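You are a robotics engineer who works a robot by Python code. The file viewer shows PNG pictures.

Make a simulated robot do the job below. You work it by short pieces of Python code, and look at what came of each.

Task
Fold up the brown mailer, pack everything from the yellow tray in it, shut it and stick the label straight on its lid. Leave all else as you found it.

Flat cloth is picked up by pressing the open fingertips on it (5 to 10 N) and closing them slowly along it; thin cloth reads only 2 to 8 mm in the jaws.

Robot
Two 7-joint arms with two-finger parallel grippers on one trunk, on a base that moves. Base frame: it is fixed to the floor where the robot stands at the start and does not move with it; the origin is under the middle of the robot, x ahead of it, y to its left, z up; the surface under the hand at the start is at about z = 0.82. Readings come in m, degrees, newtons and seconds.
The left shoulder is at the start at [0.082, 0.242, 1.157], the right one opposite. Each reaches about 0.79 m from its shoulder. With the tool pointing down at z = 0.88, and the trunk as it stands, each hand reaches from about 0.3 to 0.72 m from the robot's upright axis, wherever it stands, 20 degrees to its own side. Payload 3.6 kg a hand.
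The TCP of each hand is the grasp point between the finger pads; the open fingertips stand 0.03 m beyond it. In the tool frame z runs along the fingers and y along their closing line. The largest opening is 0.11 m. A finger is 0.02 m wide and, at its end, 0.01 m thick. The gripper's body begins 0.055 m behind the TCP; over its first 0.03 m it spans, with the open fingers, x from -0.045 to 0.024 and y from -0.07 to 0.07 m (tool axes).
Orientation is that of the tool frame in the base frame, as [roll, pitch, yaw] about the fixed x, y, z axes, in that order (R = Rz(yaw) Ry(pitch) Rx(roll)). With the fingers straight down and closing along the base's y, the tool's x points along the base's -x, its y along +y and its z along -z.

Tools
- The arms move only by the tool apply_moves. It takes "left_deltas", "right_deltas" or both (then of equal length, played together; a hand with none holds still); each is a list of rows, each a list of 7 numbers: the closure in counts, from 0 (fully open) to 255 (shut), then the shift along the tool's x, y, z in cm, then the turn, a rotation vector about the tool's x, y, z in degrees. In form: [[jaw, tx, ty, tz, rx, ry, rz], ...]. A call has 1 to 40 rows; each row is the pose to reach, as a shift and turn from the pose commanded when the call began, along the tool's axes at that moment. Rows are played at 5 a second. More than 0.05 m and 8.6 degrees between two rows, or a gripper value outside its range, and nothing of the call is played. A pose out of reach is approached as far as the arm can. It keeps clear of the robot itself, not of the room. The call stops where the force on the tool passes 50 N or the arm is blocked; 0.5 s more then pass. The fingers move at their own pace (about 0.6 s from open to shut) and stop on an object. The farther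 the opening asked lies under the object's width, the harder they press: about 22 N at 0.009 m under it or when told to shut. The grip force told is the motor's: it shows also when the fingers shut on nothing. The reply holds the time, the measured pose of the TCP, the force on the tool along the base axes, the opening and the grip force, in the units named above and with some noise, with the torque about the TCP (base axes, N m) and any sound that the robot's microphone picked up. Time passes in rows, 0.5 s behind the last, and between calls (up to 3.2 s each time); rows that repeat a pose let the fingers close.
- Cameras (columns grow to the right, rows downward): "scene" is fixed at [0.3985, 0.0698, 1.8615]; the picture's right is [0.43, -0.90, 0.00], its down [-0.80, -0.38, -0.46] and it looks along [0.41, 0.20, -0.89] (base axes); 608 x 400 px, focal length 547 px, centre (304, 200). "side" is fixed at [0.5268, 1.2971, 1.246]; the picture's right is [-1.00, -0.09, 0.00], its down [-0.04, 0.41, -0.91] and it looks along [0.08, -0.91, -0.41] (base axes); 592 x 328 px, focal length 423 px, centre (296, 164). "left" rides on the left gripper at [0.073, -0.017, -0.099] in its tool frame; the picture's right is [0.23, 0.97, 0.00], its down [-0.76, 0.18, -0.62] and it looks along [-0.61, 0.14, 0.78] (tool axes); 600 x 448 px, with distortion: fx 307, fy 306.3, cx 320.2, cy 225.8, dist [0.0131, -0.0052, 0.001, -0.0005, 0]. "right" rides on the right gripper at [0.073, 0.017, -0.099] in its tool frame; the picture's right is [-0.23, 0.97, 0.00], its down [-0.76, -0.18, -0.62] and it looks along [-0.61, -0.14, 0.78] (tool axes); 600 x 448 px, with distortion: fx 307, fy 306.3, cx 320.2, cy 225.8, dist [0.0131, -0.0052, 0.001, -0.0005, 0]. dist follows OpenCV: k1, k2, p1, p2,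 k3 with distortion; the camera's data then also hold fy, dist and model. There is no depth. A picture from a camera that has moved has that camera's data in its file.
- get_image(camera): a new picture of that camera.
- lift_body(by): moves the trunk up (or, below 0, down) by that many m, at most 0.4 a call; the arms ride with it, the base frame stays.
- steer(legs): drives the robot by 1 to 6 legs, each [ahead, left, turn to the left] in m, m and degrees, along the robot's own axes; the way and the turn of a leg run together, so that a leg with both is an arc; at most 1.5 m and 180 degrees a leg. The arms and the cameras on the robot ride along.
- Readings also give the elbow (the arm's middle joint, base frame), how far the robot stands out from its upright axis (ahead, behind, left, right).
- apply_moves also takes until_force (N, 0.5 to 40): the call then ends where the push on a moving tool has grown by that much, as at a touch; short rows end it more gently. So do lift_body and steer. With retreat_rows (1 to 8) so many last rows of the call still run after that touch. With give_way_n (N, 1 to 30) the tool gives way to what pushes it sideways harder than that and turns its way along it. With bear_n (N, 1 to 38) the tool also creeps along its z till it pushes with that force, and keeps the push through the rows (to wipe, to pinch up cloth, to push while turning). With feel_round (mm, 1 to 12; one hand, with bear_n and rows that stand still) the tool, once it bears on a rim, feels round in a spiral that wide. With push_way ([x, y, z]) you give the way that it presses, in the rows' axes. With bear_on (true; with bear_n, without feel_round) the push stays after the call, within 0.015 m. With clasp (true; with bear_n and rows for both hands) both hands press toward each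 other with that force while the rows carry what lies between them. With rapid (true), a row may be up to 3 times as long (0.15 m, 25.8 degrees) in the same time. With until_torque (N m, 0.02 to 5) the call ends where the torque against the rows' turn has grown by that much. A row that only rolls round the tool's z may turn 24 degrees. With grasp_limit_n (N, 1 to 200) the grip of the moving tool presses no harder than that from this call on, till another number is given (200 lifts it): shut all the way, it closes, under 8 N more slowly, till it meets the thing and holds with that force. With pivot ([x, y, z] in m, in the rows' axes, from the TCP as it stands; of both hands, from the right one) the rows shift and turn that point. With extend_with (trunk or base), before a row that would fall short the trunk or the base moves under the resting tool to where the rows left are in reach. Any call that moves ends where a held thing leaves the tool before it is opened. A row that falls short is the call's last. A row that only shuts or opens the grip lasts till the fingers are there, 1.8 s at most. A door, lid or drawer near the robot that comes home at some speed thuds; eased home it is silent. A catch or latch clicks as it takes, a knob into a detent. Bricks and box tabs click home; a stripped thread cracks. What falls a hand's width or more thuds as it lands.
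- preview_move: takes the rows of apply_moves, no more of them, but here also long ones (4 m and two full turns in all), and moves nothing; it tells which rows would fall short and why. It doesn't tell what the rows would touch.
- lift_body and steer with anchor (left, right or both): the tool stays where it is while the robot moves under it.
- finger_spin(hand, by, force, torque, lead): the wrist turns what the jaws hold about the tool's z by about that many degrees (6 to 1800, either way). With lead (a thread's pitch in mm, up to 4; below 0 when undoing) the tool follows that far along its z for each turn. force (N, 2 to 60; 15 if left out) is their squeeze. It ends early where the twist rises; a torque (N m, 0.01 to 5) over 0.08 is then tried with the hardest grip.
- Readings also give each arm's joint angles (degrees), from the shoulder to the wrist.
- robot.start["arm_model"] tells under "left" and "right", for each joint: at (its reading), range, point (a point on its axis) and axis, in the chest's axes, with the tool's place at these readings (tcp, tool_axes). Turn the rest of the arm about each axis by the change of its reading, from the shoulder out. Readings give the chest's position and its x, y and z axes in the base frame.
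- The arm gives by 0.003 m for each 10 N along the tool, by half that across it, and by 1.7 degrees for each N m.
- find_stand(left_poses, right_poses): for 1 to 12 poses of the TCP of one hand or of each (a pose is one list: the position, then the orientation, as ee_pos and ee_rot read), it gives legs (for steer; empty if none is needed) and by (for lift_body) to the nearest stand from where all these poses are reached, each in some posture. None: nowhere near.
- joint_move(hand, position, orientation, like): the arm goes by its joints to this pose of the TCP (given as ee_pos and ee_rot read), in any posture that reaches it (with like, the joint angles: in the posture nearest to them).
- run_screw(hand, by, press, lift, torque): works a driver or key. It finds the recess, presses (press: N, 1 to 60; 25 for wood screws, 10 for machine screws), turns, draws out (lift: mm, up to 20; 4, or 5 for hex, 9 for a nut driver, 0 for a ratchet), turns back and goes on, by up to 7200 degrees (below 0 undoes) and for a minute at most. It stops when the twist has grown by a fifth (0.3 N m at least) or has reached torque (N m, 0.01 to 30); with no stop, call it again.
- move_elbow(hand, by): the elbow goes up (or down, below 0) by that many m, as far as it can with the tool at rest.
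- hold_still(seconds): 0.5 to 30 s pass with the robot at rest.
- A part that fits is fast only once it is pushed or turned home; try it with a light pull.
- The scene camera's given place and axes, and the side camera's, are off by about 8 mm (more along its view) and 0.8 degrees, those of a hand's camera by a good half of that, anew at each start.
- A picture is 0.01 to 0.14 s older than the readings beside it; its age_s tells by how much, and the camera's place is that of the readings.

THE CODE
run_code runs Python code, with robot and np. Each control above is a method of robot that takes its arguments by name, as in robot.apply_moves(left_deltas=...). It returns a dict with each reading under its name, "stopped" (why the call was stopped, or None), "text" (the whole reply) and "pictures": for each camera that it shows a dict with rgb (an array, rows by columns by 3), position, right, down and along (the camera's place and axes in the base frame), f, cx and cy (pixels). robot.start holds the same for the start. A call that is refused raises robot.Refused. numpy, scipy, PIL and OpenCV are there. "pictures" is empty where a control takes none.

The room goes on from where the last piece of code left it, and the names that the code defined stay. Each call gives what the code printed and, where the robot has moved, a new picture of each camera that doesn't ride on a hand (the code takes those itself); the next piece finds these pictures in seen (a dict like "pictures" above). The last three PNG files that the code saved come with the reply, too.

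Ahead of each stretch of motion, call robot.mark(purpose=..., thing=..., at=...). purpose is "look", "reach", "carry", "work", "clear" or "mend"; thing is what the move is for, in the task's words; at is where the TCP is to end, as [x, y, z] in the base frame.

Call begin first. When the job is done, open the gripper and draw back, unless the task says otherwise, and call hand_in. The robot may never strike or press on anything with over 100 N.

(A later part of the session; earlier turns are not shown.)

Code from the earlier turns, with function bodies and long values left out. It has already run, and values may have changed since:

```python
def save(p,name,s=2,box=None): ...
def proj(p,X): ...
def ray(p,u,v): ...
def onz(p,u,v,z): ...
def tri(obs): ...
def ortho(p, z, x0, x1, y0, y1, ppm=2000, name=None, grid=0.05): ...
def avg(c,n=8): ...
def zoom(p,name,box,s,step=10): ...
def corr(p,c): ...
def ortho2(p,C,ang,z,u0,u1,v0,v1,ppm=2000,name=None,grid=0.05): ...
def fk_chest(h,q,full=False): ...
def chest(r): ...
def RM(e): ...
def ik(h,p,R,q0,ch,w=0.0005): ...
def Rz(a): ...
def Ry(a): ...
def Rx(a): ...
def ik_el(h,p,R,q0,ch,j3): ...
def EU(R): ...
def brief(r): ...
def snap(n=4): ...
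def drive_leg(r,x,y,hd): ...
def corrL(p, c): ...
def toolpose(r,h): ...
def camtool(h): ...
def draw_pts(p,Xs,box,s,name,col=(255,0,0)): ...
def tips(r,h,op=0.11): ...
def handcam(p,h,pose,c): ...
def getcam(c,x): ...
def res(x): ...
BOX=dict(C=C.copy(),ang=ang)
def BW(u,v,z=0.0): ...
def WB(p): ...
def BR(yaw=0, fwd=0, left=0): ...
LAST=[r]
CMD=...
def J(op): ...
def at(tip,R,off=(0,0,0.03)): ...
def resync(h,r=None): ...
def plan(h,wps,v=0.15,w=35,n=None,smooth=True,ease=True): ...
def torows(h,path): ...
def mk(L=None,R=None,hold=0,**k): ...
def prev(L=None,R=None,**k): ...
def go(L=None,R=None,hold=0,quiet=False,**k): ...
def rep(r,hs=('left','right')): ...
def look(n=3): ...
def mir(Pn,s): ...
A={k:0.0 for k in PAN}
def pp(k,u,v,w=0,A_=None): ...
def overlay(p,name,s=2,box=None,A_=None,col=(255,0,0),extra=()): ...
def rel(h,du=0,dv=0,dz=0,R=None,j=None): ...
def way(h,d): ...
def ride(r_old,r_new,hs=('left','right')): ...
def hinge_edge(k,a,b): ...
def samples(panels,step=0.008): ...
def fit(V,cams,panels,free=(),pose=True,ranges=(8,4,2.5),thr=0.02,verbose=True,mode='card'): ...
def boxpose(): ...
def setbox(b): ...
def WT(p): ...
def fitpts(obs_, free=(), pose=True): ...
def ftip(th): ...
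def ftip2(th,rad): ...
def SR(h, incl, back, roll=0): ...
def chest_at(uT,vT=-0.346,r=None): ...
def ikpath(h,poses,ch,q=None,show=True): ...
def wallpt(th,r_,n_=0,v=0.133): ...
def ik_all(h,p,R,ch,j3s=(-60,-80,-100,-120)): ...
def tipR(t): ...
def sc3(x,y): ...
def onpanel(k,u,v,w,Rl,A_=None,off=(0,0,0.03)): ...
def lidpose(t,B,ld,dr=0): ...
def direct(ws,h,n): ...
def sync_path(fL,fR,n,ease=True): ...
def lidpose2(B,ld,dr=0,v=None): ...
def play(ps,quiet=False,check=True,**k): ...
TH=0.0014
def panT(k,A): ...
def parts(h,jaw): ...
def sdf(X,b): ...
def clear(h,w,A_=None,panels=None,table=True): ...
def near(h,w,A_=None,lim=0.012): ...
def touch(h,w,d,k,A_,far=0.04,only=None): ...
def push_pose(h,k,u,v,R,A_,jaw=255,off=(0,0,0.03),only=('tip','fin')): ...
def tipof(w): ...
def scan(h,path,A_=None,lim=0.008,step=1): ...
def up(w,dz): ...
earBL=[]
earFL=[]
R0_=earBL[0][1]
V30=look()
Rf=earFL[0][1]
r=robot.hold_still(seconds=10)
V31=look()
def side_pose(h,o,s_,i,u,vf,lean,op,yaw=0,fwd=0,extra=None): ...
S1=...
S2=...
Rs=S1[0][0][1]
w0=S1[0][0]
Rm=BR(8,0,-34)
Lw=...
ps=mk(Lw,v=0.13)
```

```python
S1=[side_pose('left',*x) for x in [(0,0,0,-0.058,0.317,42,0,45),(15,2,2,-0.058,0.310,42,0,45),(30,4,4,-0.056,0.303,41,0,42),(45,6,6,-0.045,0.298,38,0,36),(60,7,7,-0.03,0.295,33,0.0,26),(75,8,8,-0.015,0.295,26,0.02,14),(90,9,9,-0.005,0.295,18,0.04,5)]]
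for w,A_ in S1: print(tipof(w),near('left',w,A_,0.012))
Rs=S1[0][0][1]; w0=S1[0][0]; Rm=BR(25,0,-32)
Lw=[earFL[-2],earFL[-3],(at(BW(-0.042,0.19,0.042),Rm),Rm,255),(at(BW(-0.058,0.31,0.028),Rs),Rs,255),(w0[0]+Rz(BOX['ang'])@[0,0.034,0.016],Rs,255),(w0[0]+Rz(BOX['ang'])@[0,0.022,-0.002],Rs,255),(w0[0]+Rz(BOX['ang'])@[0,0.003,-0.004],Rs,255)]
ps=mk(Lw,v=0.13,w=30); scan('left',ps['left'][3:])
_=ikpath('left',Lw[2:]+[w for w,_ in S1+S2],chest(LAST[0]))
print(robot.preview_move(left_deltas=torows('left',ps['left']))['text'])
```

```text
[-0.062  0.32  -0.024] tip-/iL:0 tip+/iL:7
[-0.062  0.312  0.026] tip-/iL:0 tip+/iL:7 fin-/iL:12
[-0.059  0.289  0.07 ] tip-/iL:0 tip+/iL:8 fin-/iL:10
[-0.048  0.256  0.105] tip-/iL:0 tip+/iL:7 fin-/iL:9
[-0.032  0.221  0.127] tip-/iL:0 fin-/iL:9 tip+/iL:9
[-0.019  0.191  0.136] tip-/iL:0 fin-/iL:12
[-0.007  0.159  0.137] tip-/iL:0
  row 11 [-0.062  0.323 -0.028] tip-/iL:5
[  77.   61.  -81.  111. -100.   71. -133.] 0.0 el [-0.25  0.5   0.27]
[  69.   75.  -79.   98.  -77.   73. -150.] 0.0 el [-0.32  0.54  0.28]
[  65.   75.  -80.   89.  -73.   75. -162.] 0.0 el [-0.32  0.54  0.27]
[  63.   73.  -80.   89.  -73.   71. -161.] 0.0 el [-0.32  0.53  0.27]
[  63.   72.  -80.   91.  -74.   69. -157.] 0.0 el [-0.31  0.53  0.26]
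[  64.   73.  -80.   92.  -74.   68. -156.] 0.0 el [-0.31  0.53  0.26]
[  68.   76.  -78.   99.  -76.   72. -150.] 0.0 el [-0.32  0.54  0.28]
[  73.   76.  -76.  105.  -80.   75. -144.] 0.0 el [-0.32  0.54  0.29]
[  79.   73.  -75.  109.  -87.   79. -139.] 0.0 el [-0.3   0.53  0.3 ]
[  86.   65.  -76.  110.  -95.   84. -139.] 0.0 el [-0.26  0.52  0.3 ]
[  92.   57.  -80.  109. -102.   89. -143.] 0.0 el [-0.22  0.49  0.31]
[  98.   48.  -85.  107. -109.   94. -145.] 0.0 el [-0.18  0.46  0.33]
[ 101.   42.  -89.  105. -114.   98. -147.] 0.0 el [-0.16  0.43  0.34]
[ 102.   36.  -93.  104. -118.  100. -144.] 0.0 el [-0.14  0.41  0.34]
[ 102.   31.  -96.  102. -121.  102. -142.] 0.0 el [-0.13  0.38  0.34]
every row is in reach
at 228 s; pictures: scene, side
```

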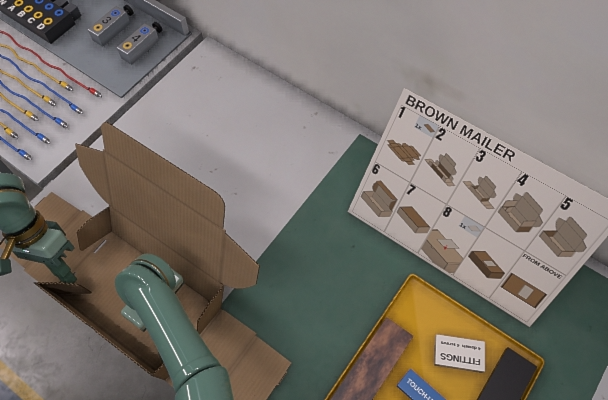

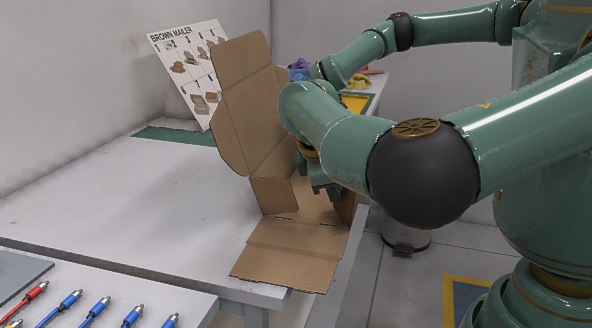

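```python
robot.mark(purpose='reach',thing='brown mailer: under the left side wall',at=Lw[-1][0].tolist())
r=play(ps,quiet=True)
robot.mark(purpose='work',thing='brown mailer: raise the left side wall',at=S1[-1][0][0].tolist())
r=go([w for w,_ in S1],v=0.08,hold=2)
A.update(oL=90,sL=9,iL=9,eFL=90,eBL=90)
V32=look(); overlay(V32['scene'],'b.png',4,(0,130,260,400)); overlay(V32['left'],'c.png',1.5); overlay(V32['side'],'a.png',5,(200,100,400,300))
```

```text
t 236.3 stopped: None
  left tip(uvz) [-0.0082  0.1601  0.1364] err mm [-1.   0.8 -0.6] deg 0.3 F [-0.2  1.1 -0.1] T [ 0.06  0.02 -0.08] op 0.0401 g 0.1 q [  95.   47.  -82.  107. -111.   96. -146.]
  right tip(uvz) [ 0.0156 -0.0486  0.0018] err mm [ 2.  -0.5  5.8] deg 0.3 F [-0.6 -2.1 20.4] T [-0.17  0.24 -0.1 ] op 0.0549 g 0.0 q [ 91.  24. -98.  91. 108. -81.   1.]
  > left_mean force: [-0.23, 1.34, -0.75]
  > right_mean force: [-0.48, -1.91, 19.64]
  > right_still pressing with: 20
  > left joints allow a turn about the tool's z of: [30.0, -350.0]
at 236 s; pictures: scene, side, b.png, c.png, a.png
```

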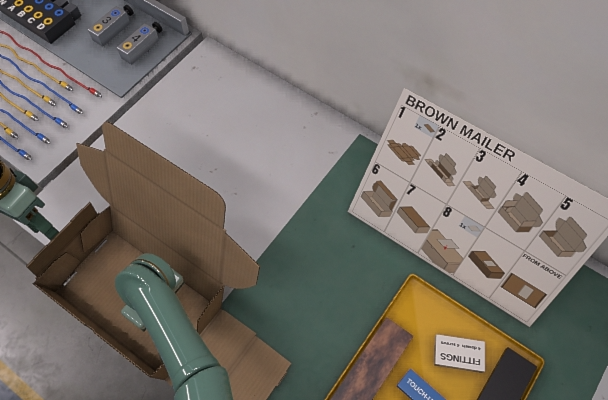

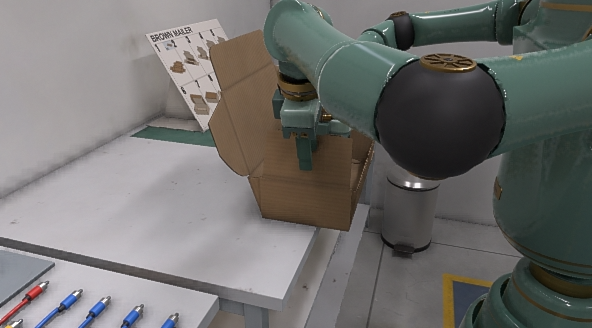

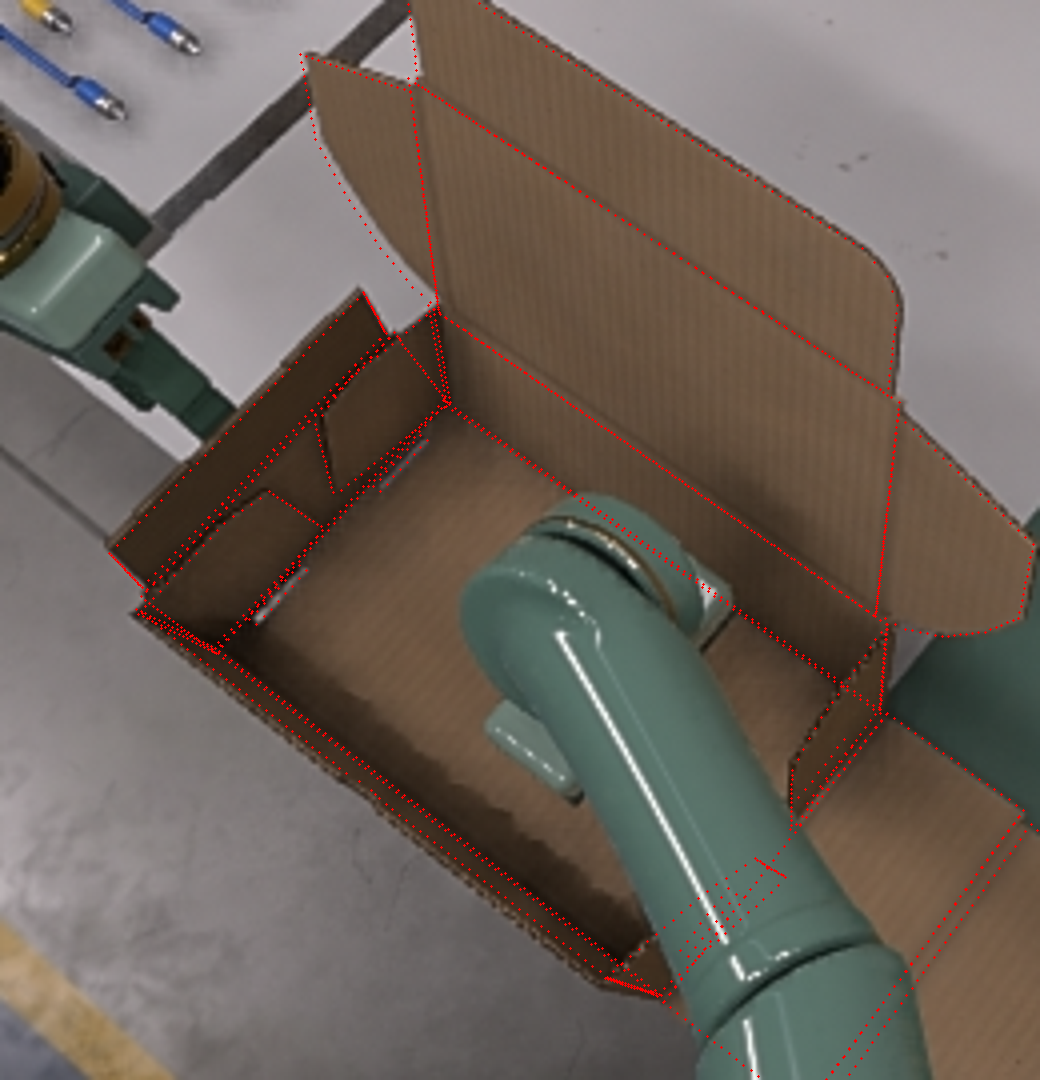

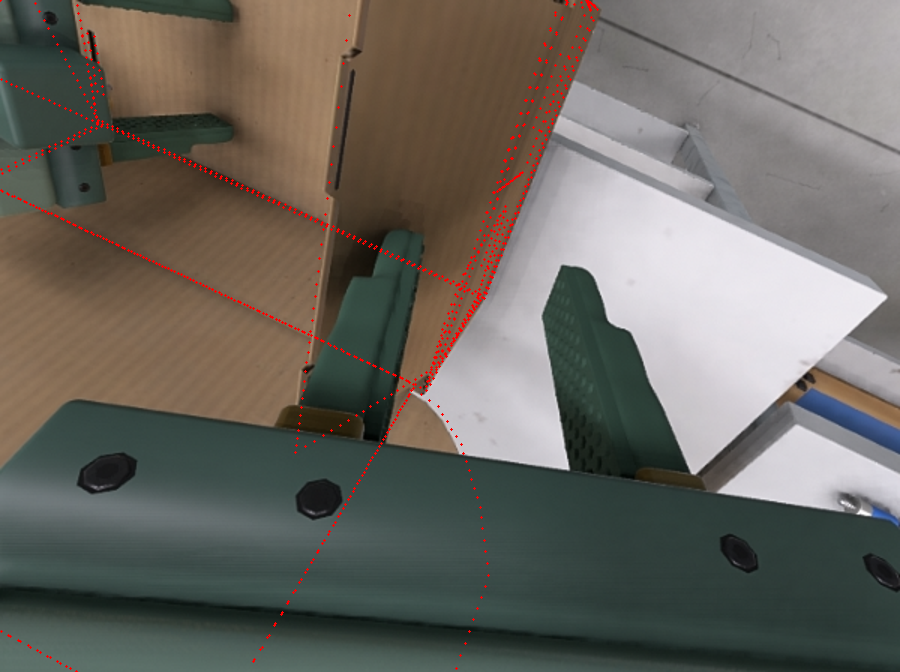

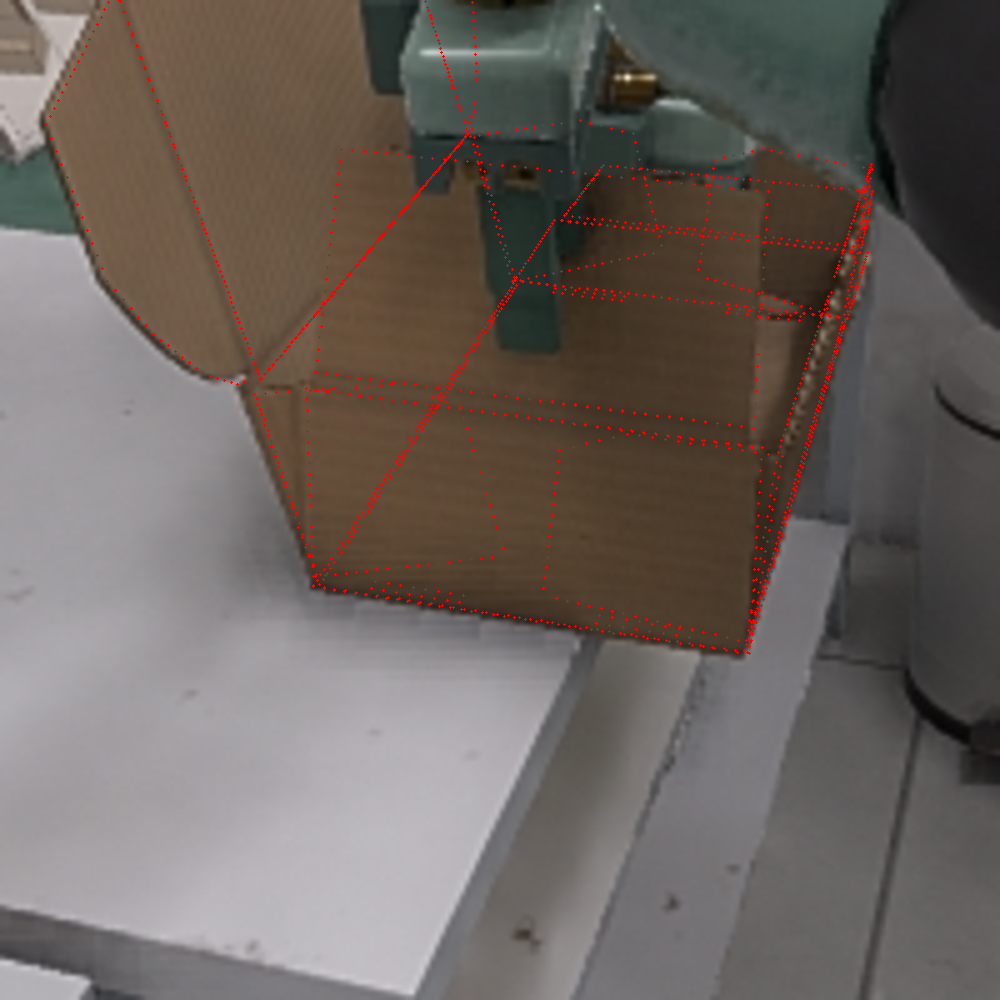

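```python
robot.mark(purpose='work',thing='brown mailer: roll the left inner wall over',at=S2[-1][0][0].tolist())
r=go([w for w,_ in S2],v=0.05,hold=2)
A.update(oL=90,sL=45,iL=45)
V33=look(); overlay(V33['scene'],'b.png',6,(10,170,170,330)); overlay(V33['left'],'c.png',1.5); overlay(V33['side'],'a.png',5,(200,100,400,300))
```

```text
t 238.4 stopped: None
  left tip(uvz) [-0.0046  0.1243  0.0936] err mm [ 0.1 -0.8  5.2] deg 1.1 F [-0.8  0.3 12.1] T [-0.5   0.03  0.07] op 0.0687 g 0.2 q [ 100.   32.  -94.  102. -123.  103. -142.]
  right tip(uvz) [ 0.0157 -0.0486  0.0018] err mm [ 2.  -0.6  5.8] deg 0.4 F [ 0.7 -1.3 19.5] T [-0.15  0.23 -0.11] op 0.0549 g 0.5 q [ 90.  24. -98.  91. 108. -81.   1.]
  > left_mean force: [0.11, -0.31, 13.16]
  > right_mean force: [0.72, -1.53, 18.64]
  > right_still pressing with: 20
  > left joints allow a turn about the tool's z of: [30.0, -340.0]
at 238 s; pictures: scene, side, b.png, c.png, a.png
```

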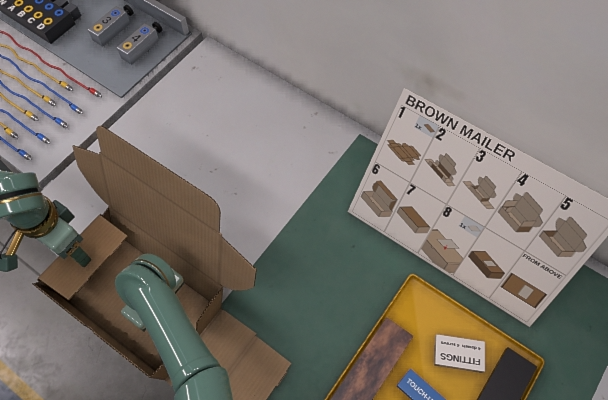

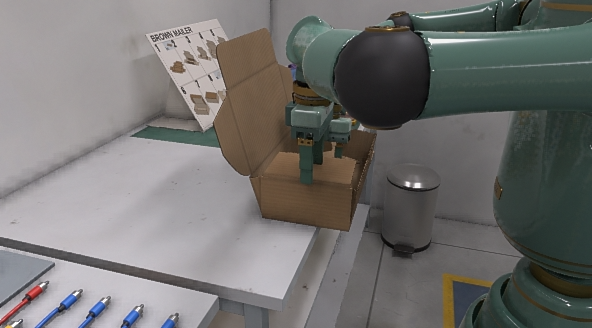

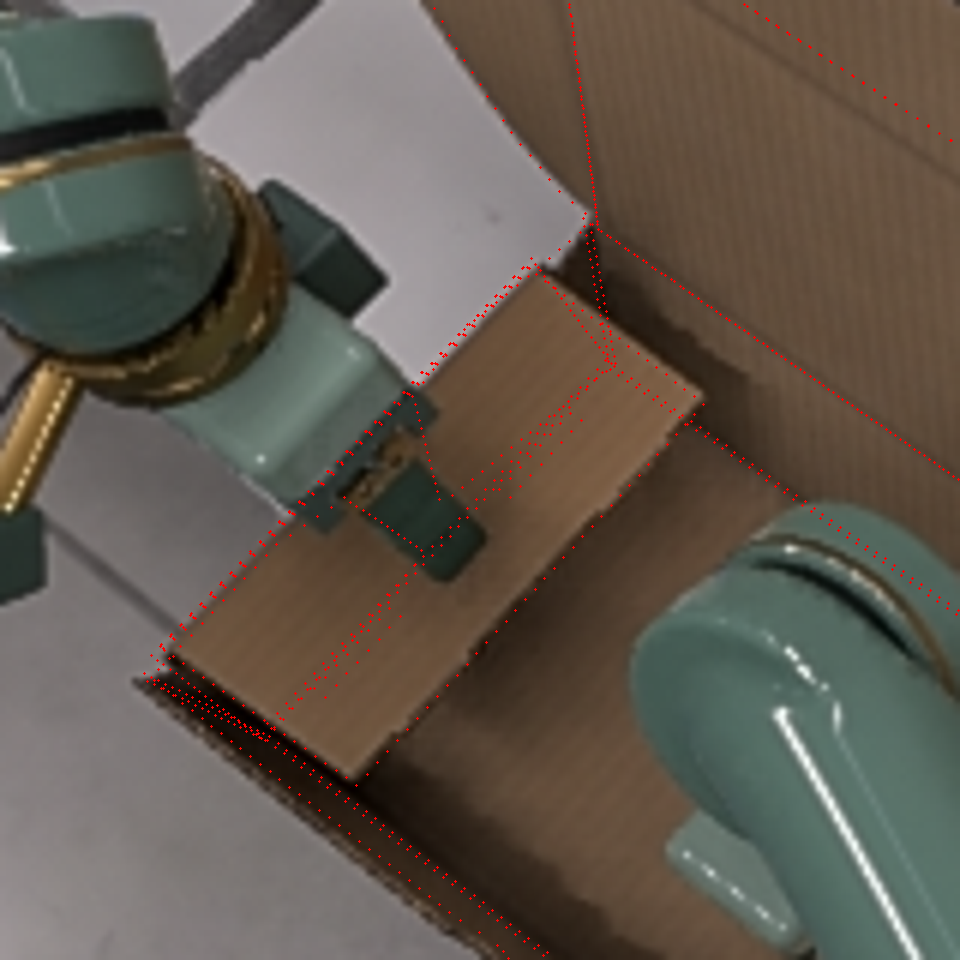

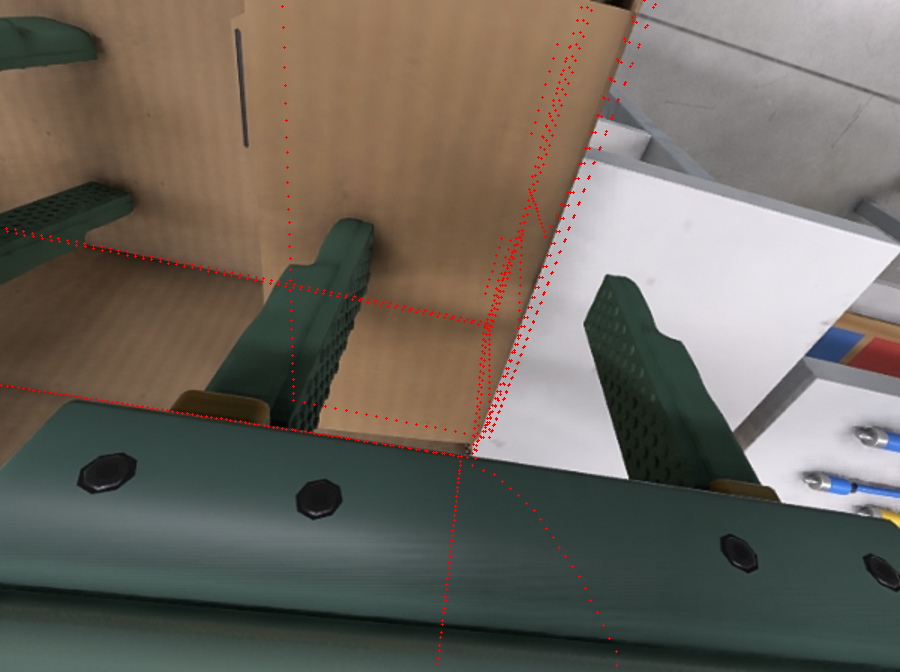

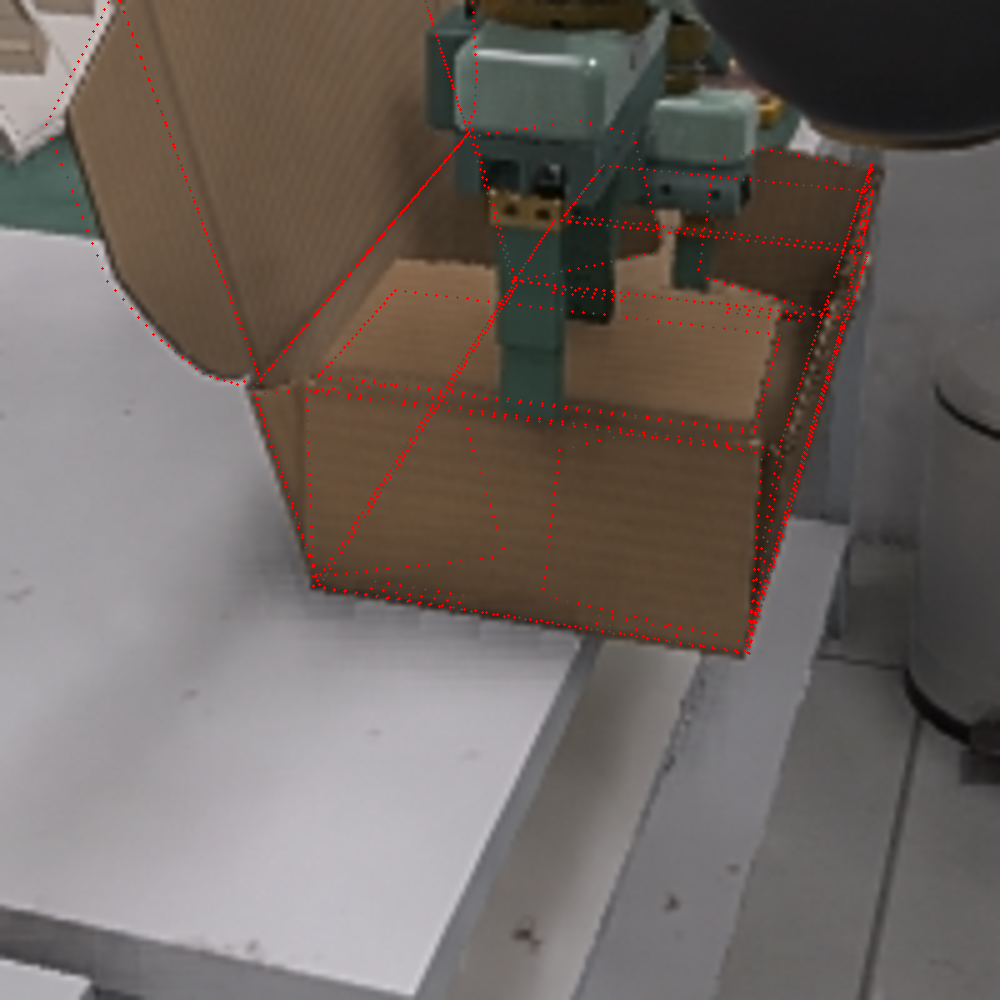

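```python
resync('right')
RE2=BR(90,0,0); j=J(0.104)
Lw=[rel('left',dz=0.014,dv=0.004)]
robot.mark(purpose='mend',thing='brown mailer: draw the front and back walls upright by the right ears',at=at(BW(0.003,-0.151,0.098),RE2).tolist())
r=go(Lw,n=2,quiet=True)
Rw=[rel('right',dz=0.04),(at(BW(0.008,-0.075,0.10),BR(90,0,5)),BR(90,0,5),J(0.07)),(at(BW(0.003,-0.151,0.102),RE2),RE2,j)]
A.update(B=77,lid=2,F=82,oL=92,sL=40,iL=35)
ps=mk(R=Rw,v=0.13); scan('right',ps['right'][1:])
r=play(ps); resync('right')
V34=look(); overlay(V34['scene'],'b.png',4,(10,130,290,400)); overlay(V34['right'],'c.png',2); overlay(V34['side'],'a.png',5,(200,60,400,260))
```

```text
t 241.6 stopped: None
  left tip(uvz) [-0.0035  0.1303  0.1011] err mm [ 1.5  0.8 -1.3] deg 0.1 F [-0.1 -0.8  1.4] T [-0.12  0.02  0.  ] op 0.0683 g 0.2 q [ 101.   32.  -94.  102. -122.  105. -144.]
  right tip(uvz) [ 0.0008 -0.1509  0.0983] err mm [-2.1 -0.1 -3.7] deg 0.4 F [-0.  -0.3  0. ] T [-0.04 -0.04 -0.04] op 0.1035 g 0.1 q [ 106.   37. -100.  104.  123.  -98.    6.]
  > right joints allow a turn about the tool's z of: [190.0, -210.0]
at 242 s; pictures: scene, side, b.png, c.png, a.png
```

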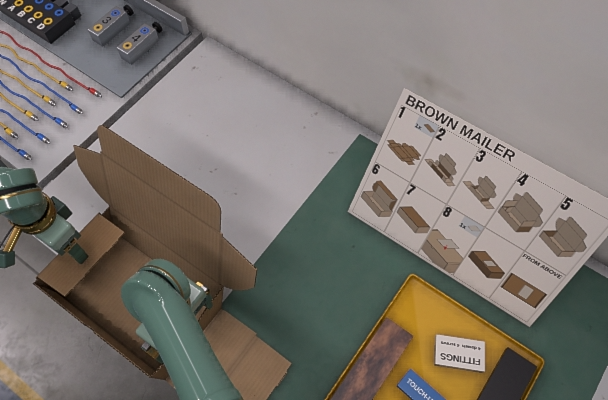

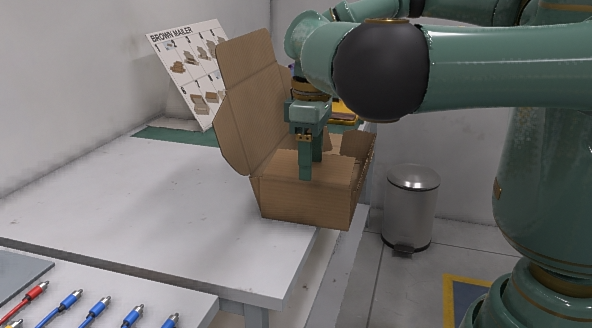

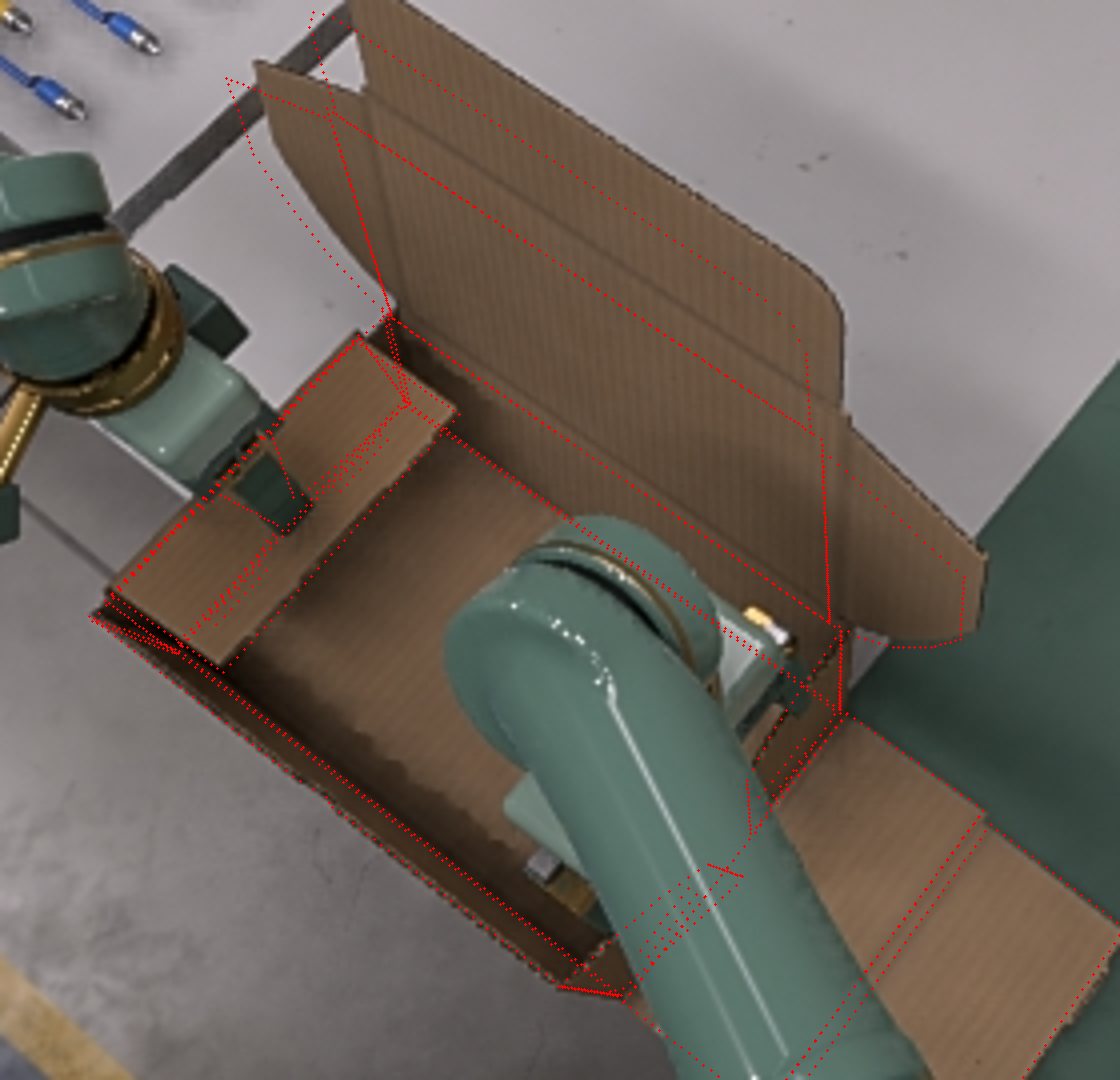

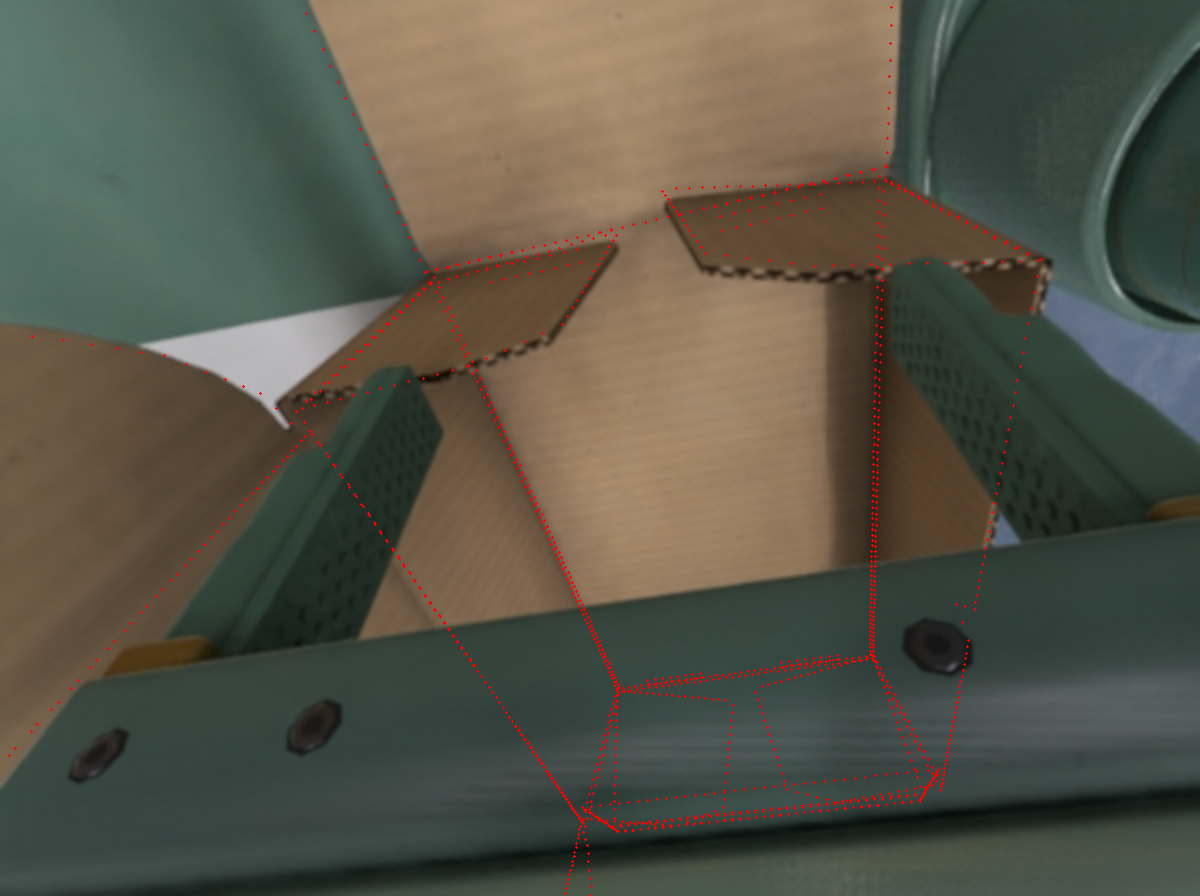

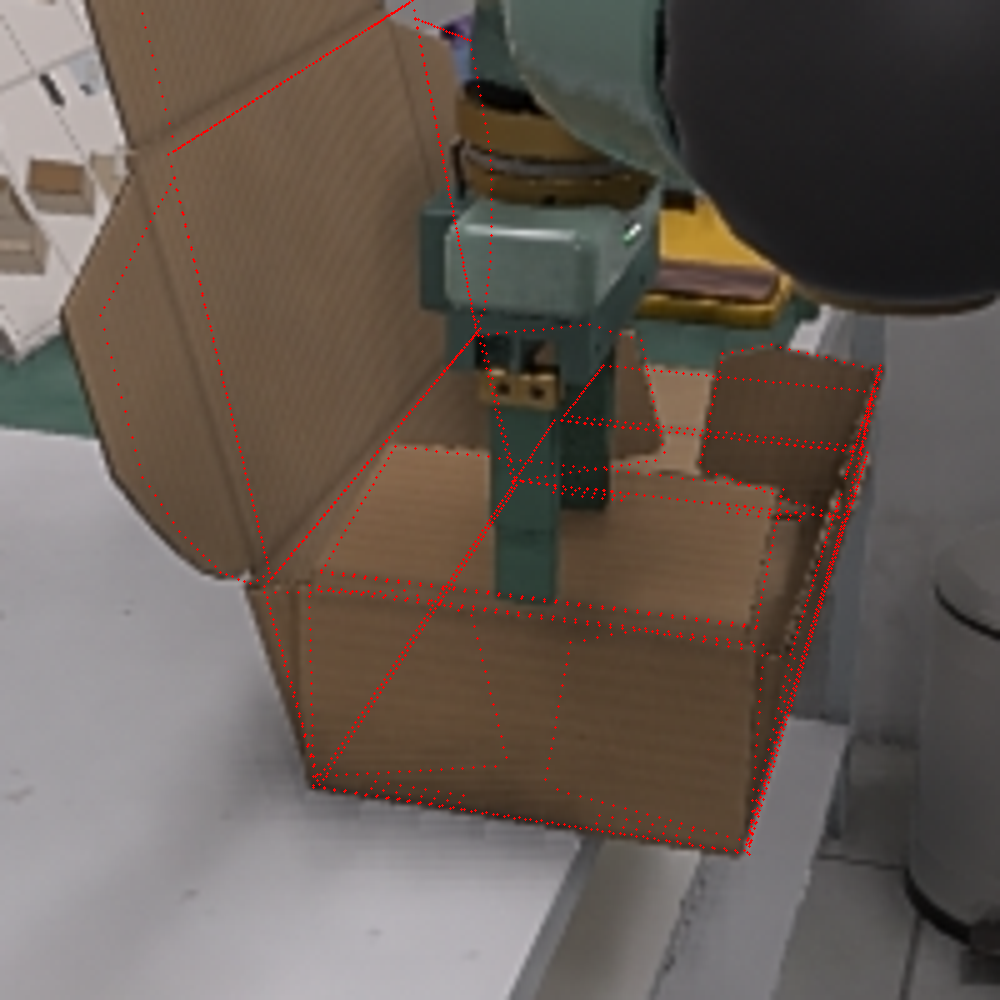

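```python
c=V34['right']; s=V34['scene']; A['lid']=-1
def pp(k,u,v,w=-TH,A_=None):
    R,t=panT(k,A_ or A); return R@np.array([u,v,w])+t
fitpts([(c,'eBR',.162,-.145,281/2,404/2),(c,'eBR',.146,-.222,550/2,343/2),(c,'eBR',.088,-.222,618/2,247/2),(c,'eFR',-.162,-.145,1048/2,262/2),(c,'eFR',-.146,-.222,704/2,269/2),(c,'eFR',-.088,-.222,668/2,205/2),
 (c,'base',.082,-.147,430/2,274/2),(c,'base',-.082,-.147,890/2,179/2),(s,'dL',.291,.211,10+256/4,130+61/4),(s,'dR',.291,-.211,10+987/4,130+553/4),(V34['side'],'base',-.082,.148,200+745/5,60+850/5),(V34['side'],'base',.082,.148,200+313/5,60+782/5)],free=['B','F','eBR','eFR','lid'])
for k in np.linspace(0,1,5):
    A_={**A,'B':A['B']+(90-A['B'])*k,'F':A['F']+(90-A['F'])*k}
    print(np.round(pp('eBR',.1592,-.183,-TH,A_),4),np.round(pp('eFR',-.1592,-.183,-TH,A_),4))
```

```text
pts [0.5442 0.4984] -10.88 {'B': np.float64(73.1), 'F': np.float64(82.3), 'eBR': np.float64(85.3), 'eFR': np.float64(80.7), 'lid': np.float64(2.3)} [ 2.8 -0.2 -1.4  0.2 -0.5  0.6 -2.4 -0.2  2.5  0.2 -0.4 -0.2  1.  -1.1 -1.3 -2.9  0.5 -1.1 -0.4  0.9 -0.9  1.5 -0.8  1.2]
[ 0.0683 -0.1481  0.0835] [-0.0552 -0.1512  0.0801]
[ 0.062  -0.1481  0.0822] [-0.0524 -0.1512  0.0792]
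[ 0.0559 -0.1481  0.0805] [-0.0498 -0.1512  0.0781]
[ 0.0499 -0.1481  0.0784] [-0.0471 -0.1512  0.077 ]
[ 0.0441 -0.1481  0.0758] [-0.0445 -0.1512  0.0758]
at 242 s; pictures: none, as the robot has not moved
```

```python
RE2=BR(90,0,0)
def e2(c,op,z): return (at(BW(c,-0.150,z),RE2),RE2,J(op))
path=[e2(0.0045,0.1035,0.092),e2(0.0045,0.1035,0.0865),e2(0.0015,0.1035,0.0835),e2(-0.0015,0.099,0.081),e2(-0.0035,0.094,0.079),e2(-0.004,0.088,0.0775),e2(-0.004,0.082,0.0762),e2(-0.0045,0.076,0.075),e2(-0.0045,0.070,0.0742)]
r=play({'right':path+[path[-1]]*3})
A.update(B=90,F=90)
V35=look(); overlay(V35['scene'],'b.png',4,(10,130,290,400)); overlay(V35['right'],'c.png',2); overlay(V35['side'],'a.png',5,(200,60,400,260))
```

```text
t 244.0 stopped: None
  left tip(uvz) [-0.0056  0.1295  0.1008] err mm [ 1.2  0.7 -1.6] deg 0.1 F [ 0.1 -0.6  0.3] T [-0.01 -0.03 -0.01] op 0.0682 g 0.0 q [ 101.   32.  -94.  102. -122.  105. -143.]
  right tip(uvz) [-0.003  -0.1512  0.0769] err mm [ 1.3 -1.   2.7] deg 0.5 F [ 1.6 -1.4  9.9] T [-0.04  0.11  0.01] op 0.0692 g 0.0 q [ 104.   37. -101.  105.  120.  -97.    8.]
  > left_mean force: [0.48, 0.43, 1.08]
  > right_mean force: [1.05, -1.87, 11.31]
  > right joints allow a turn about the tool's z of: [190.0, -210.0]
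at 244 s; pictures: scene, side, b.png, c.png, a.png
```

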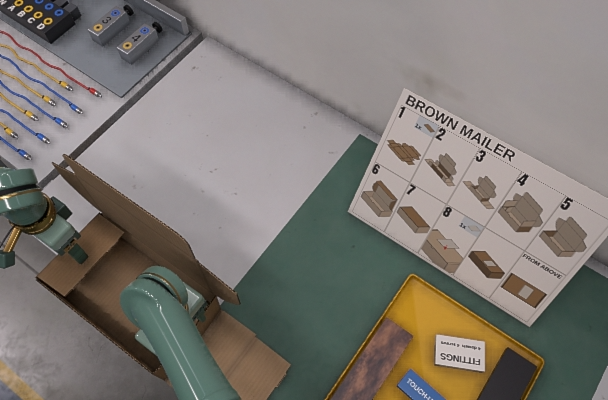

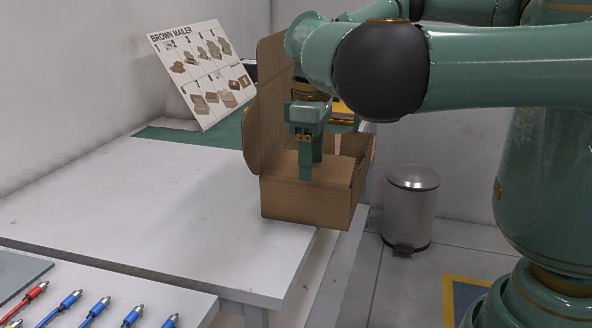

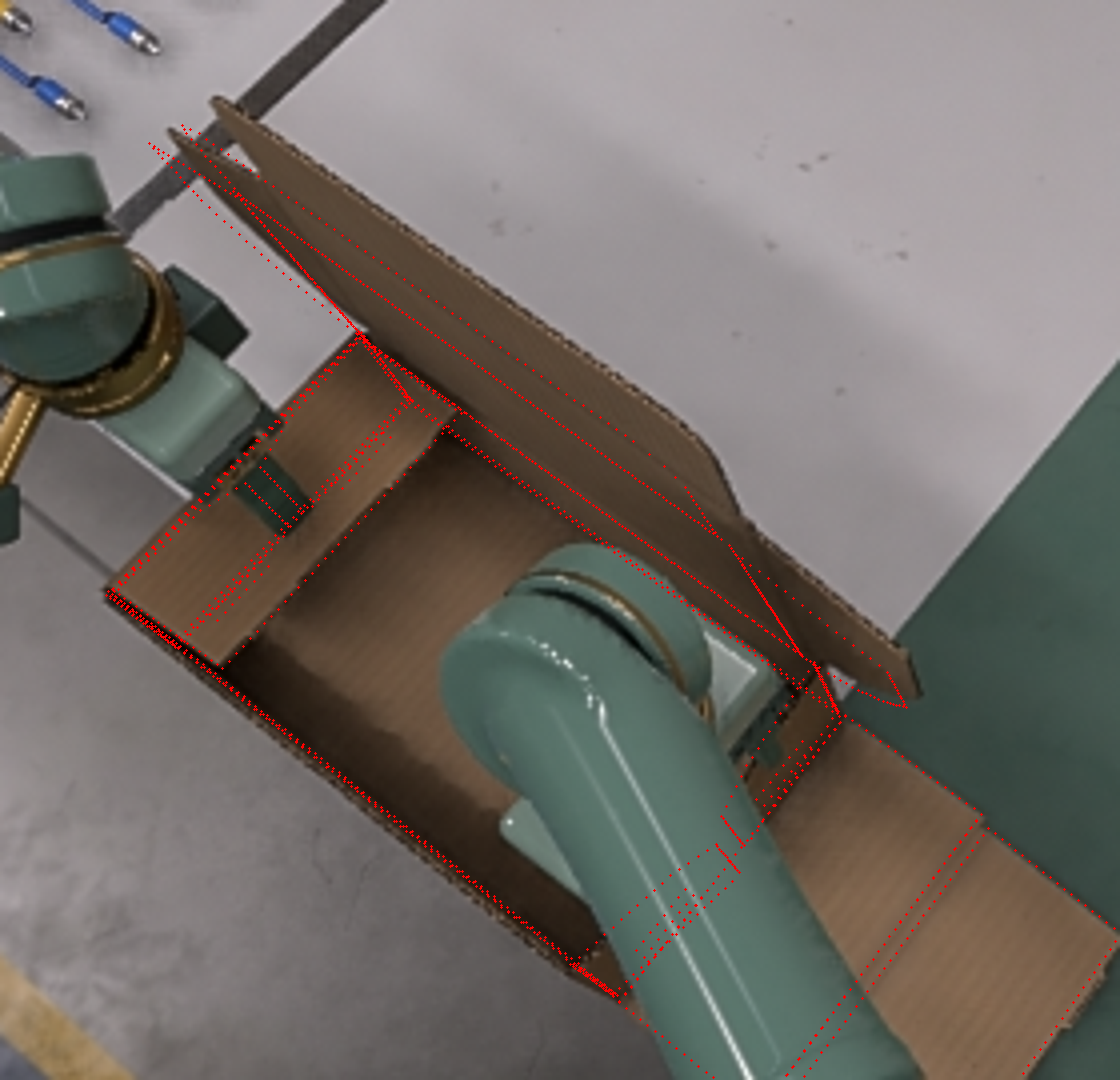

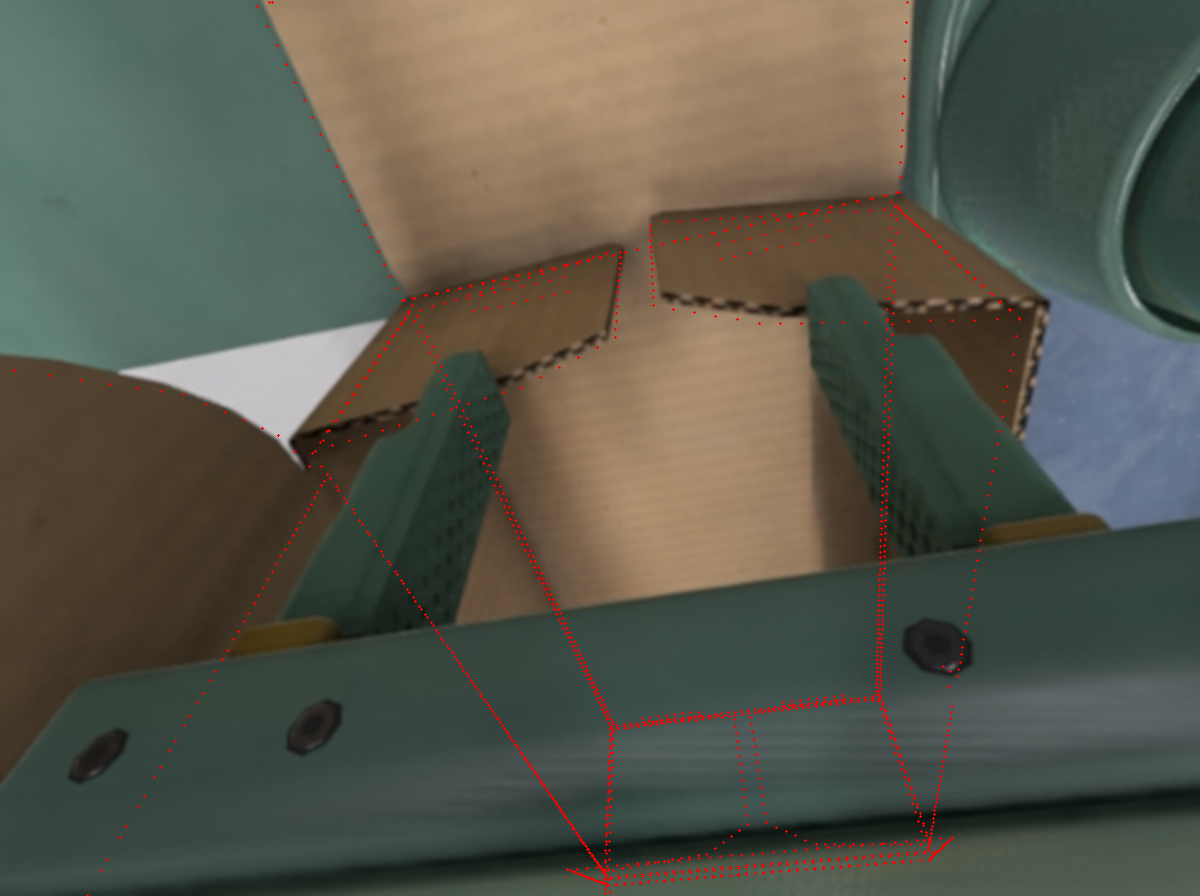

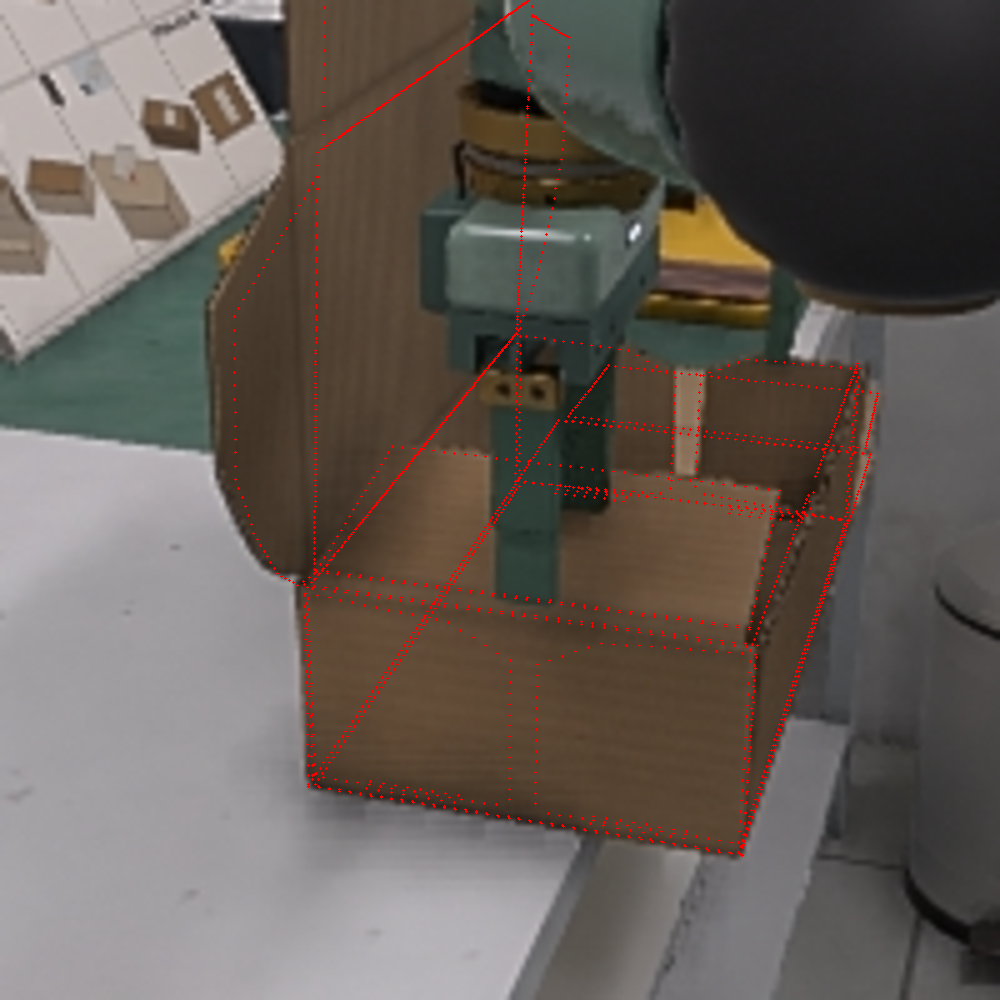

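```python
A.update(B=88.5,F=88.5,lid=0,eFR=80,eBR=84)
def roll_pose(h,psi,op,u=-0.003,sd=0.055,R=None):
    s=1 if h=='left' else -1; n='L' if s>0 else 'R'
    A_={**A,'o'+n:90,'s'+n:45+psi/2,'i'+n:45+psi/2}; X=pp('i'+n,u,s*(0.2385+sd),-2*TH,A_); R=BR(0,0,0) if R is None else R
    if op is None: op=0.1512-abs(X[1])
    return (at(BW(*X),R,(0,-s*op/2,0.03)),R,J(op)),op
def roll_path(h,seq):
    ws=[roll_pose(h,p_,o_) for p_,o_ in seq]; js=[CMD[h][2]]+[w[2] for w,_ in ws]
    print([round(o,3) for _,o in ws])
    return [(w[0],w[1],js[i]) for i,(w,_) in enumerate(ws)]+[ws[-1][0]]
path=roll_path('left',[(-6,0.068),(2,0.068),(10,0.068),(18,0.068),(26,0.062),(34,None),(42,None),(50,None),(57,None),(64,None),(70,None)])
print([tipof(w) for w in path])
robot.mark(purpose='work',thing='brown mailer: fold the left inner wall down',at=path[-1][0].tolist())
r=play({'left':path+[path[-1]]*2},until_force=14)
A.update(oL=90,sL=80,iL=80)
V36=look(); overlay(V36['scene'],'b.png',6,(10,170,170,330)); overlay(V36['left'],'c.png',2); overlay(V36['side'],'a.png',5,(200,60,400,260))
```

```text
[0.068, 0.068, 0.068, 0.068, 0.062, np.float64(0.056), np.float64(0.051), np.float64(0.046), np.float64(0.041), np.float64(0.035), np.float64(0.03)]
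[array([-0.003,  0.123,  0.094]), array([-0.003,  0.122,  0.086]), array([-0.003,  0.122,  0.078]), array([-0.003,  0.124,  0.071]), array([-0.003,  0.123,  0.063]), array([-0.003,  0.123,  0.056]), array([-0.003,  0.125,  0.049]), array([-0.003,  0.128,  0.043]), array([-0.003,  0.131,  0.039]), array([-0.003,  0.134,  0.035]), array([-0.003,  0.136,  0.032]), array([-0.003,  0.136,  0.032])]
t 248.2 stopped: None
  left tip(uvz) [-0.0025  0.1361  0.0315] err mm [ 0.5  0.2 -0.6] deg 0.4 F [-0.9 -2.2  0. ] T [-0.04  0.01 -0.04] op 0.03 g 1.0 q [  94.   32.  -97.  100. -126.   96. -142.]
  right tip(uvz) [-0.0032 -0.1511  0.0769] err mm [ 1.2 -0.9  2.7] deg 0.5 F [ 0.9 -0.  10.8] T [-0.03  0.1   0.  ] op 0.0692 g 0.1 q [ 104.   37. -101.  105.  120.  -97.    8.]
  > left_mean force: [-0.51, -2.01, 0.03]
  > right_mean force: [1.02, -0.6, 11.11]
  > left joints allow a turn about the tool's z of: [30.0, -340.0]
at 248 s; pictures: scene, side, b.png, c.png, a.png
```

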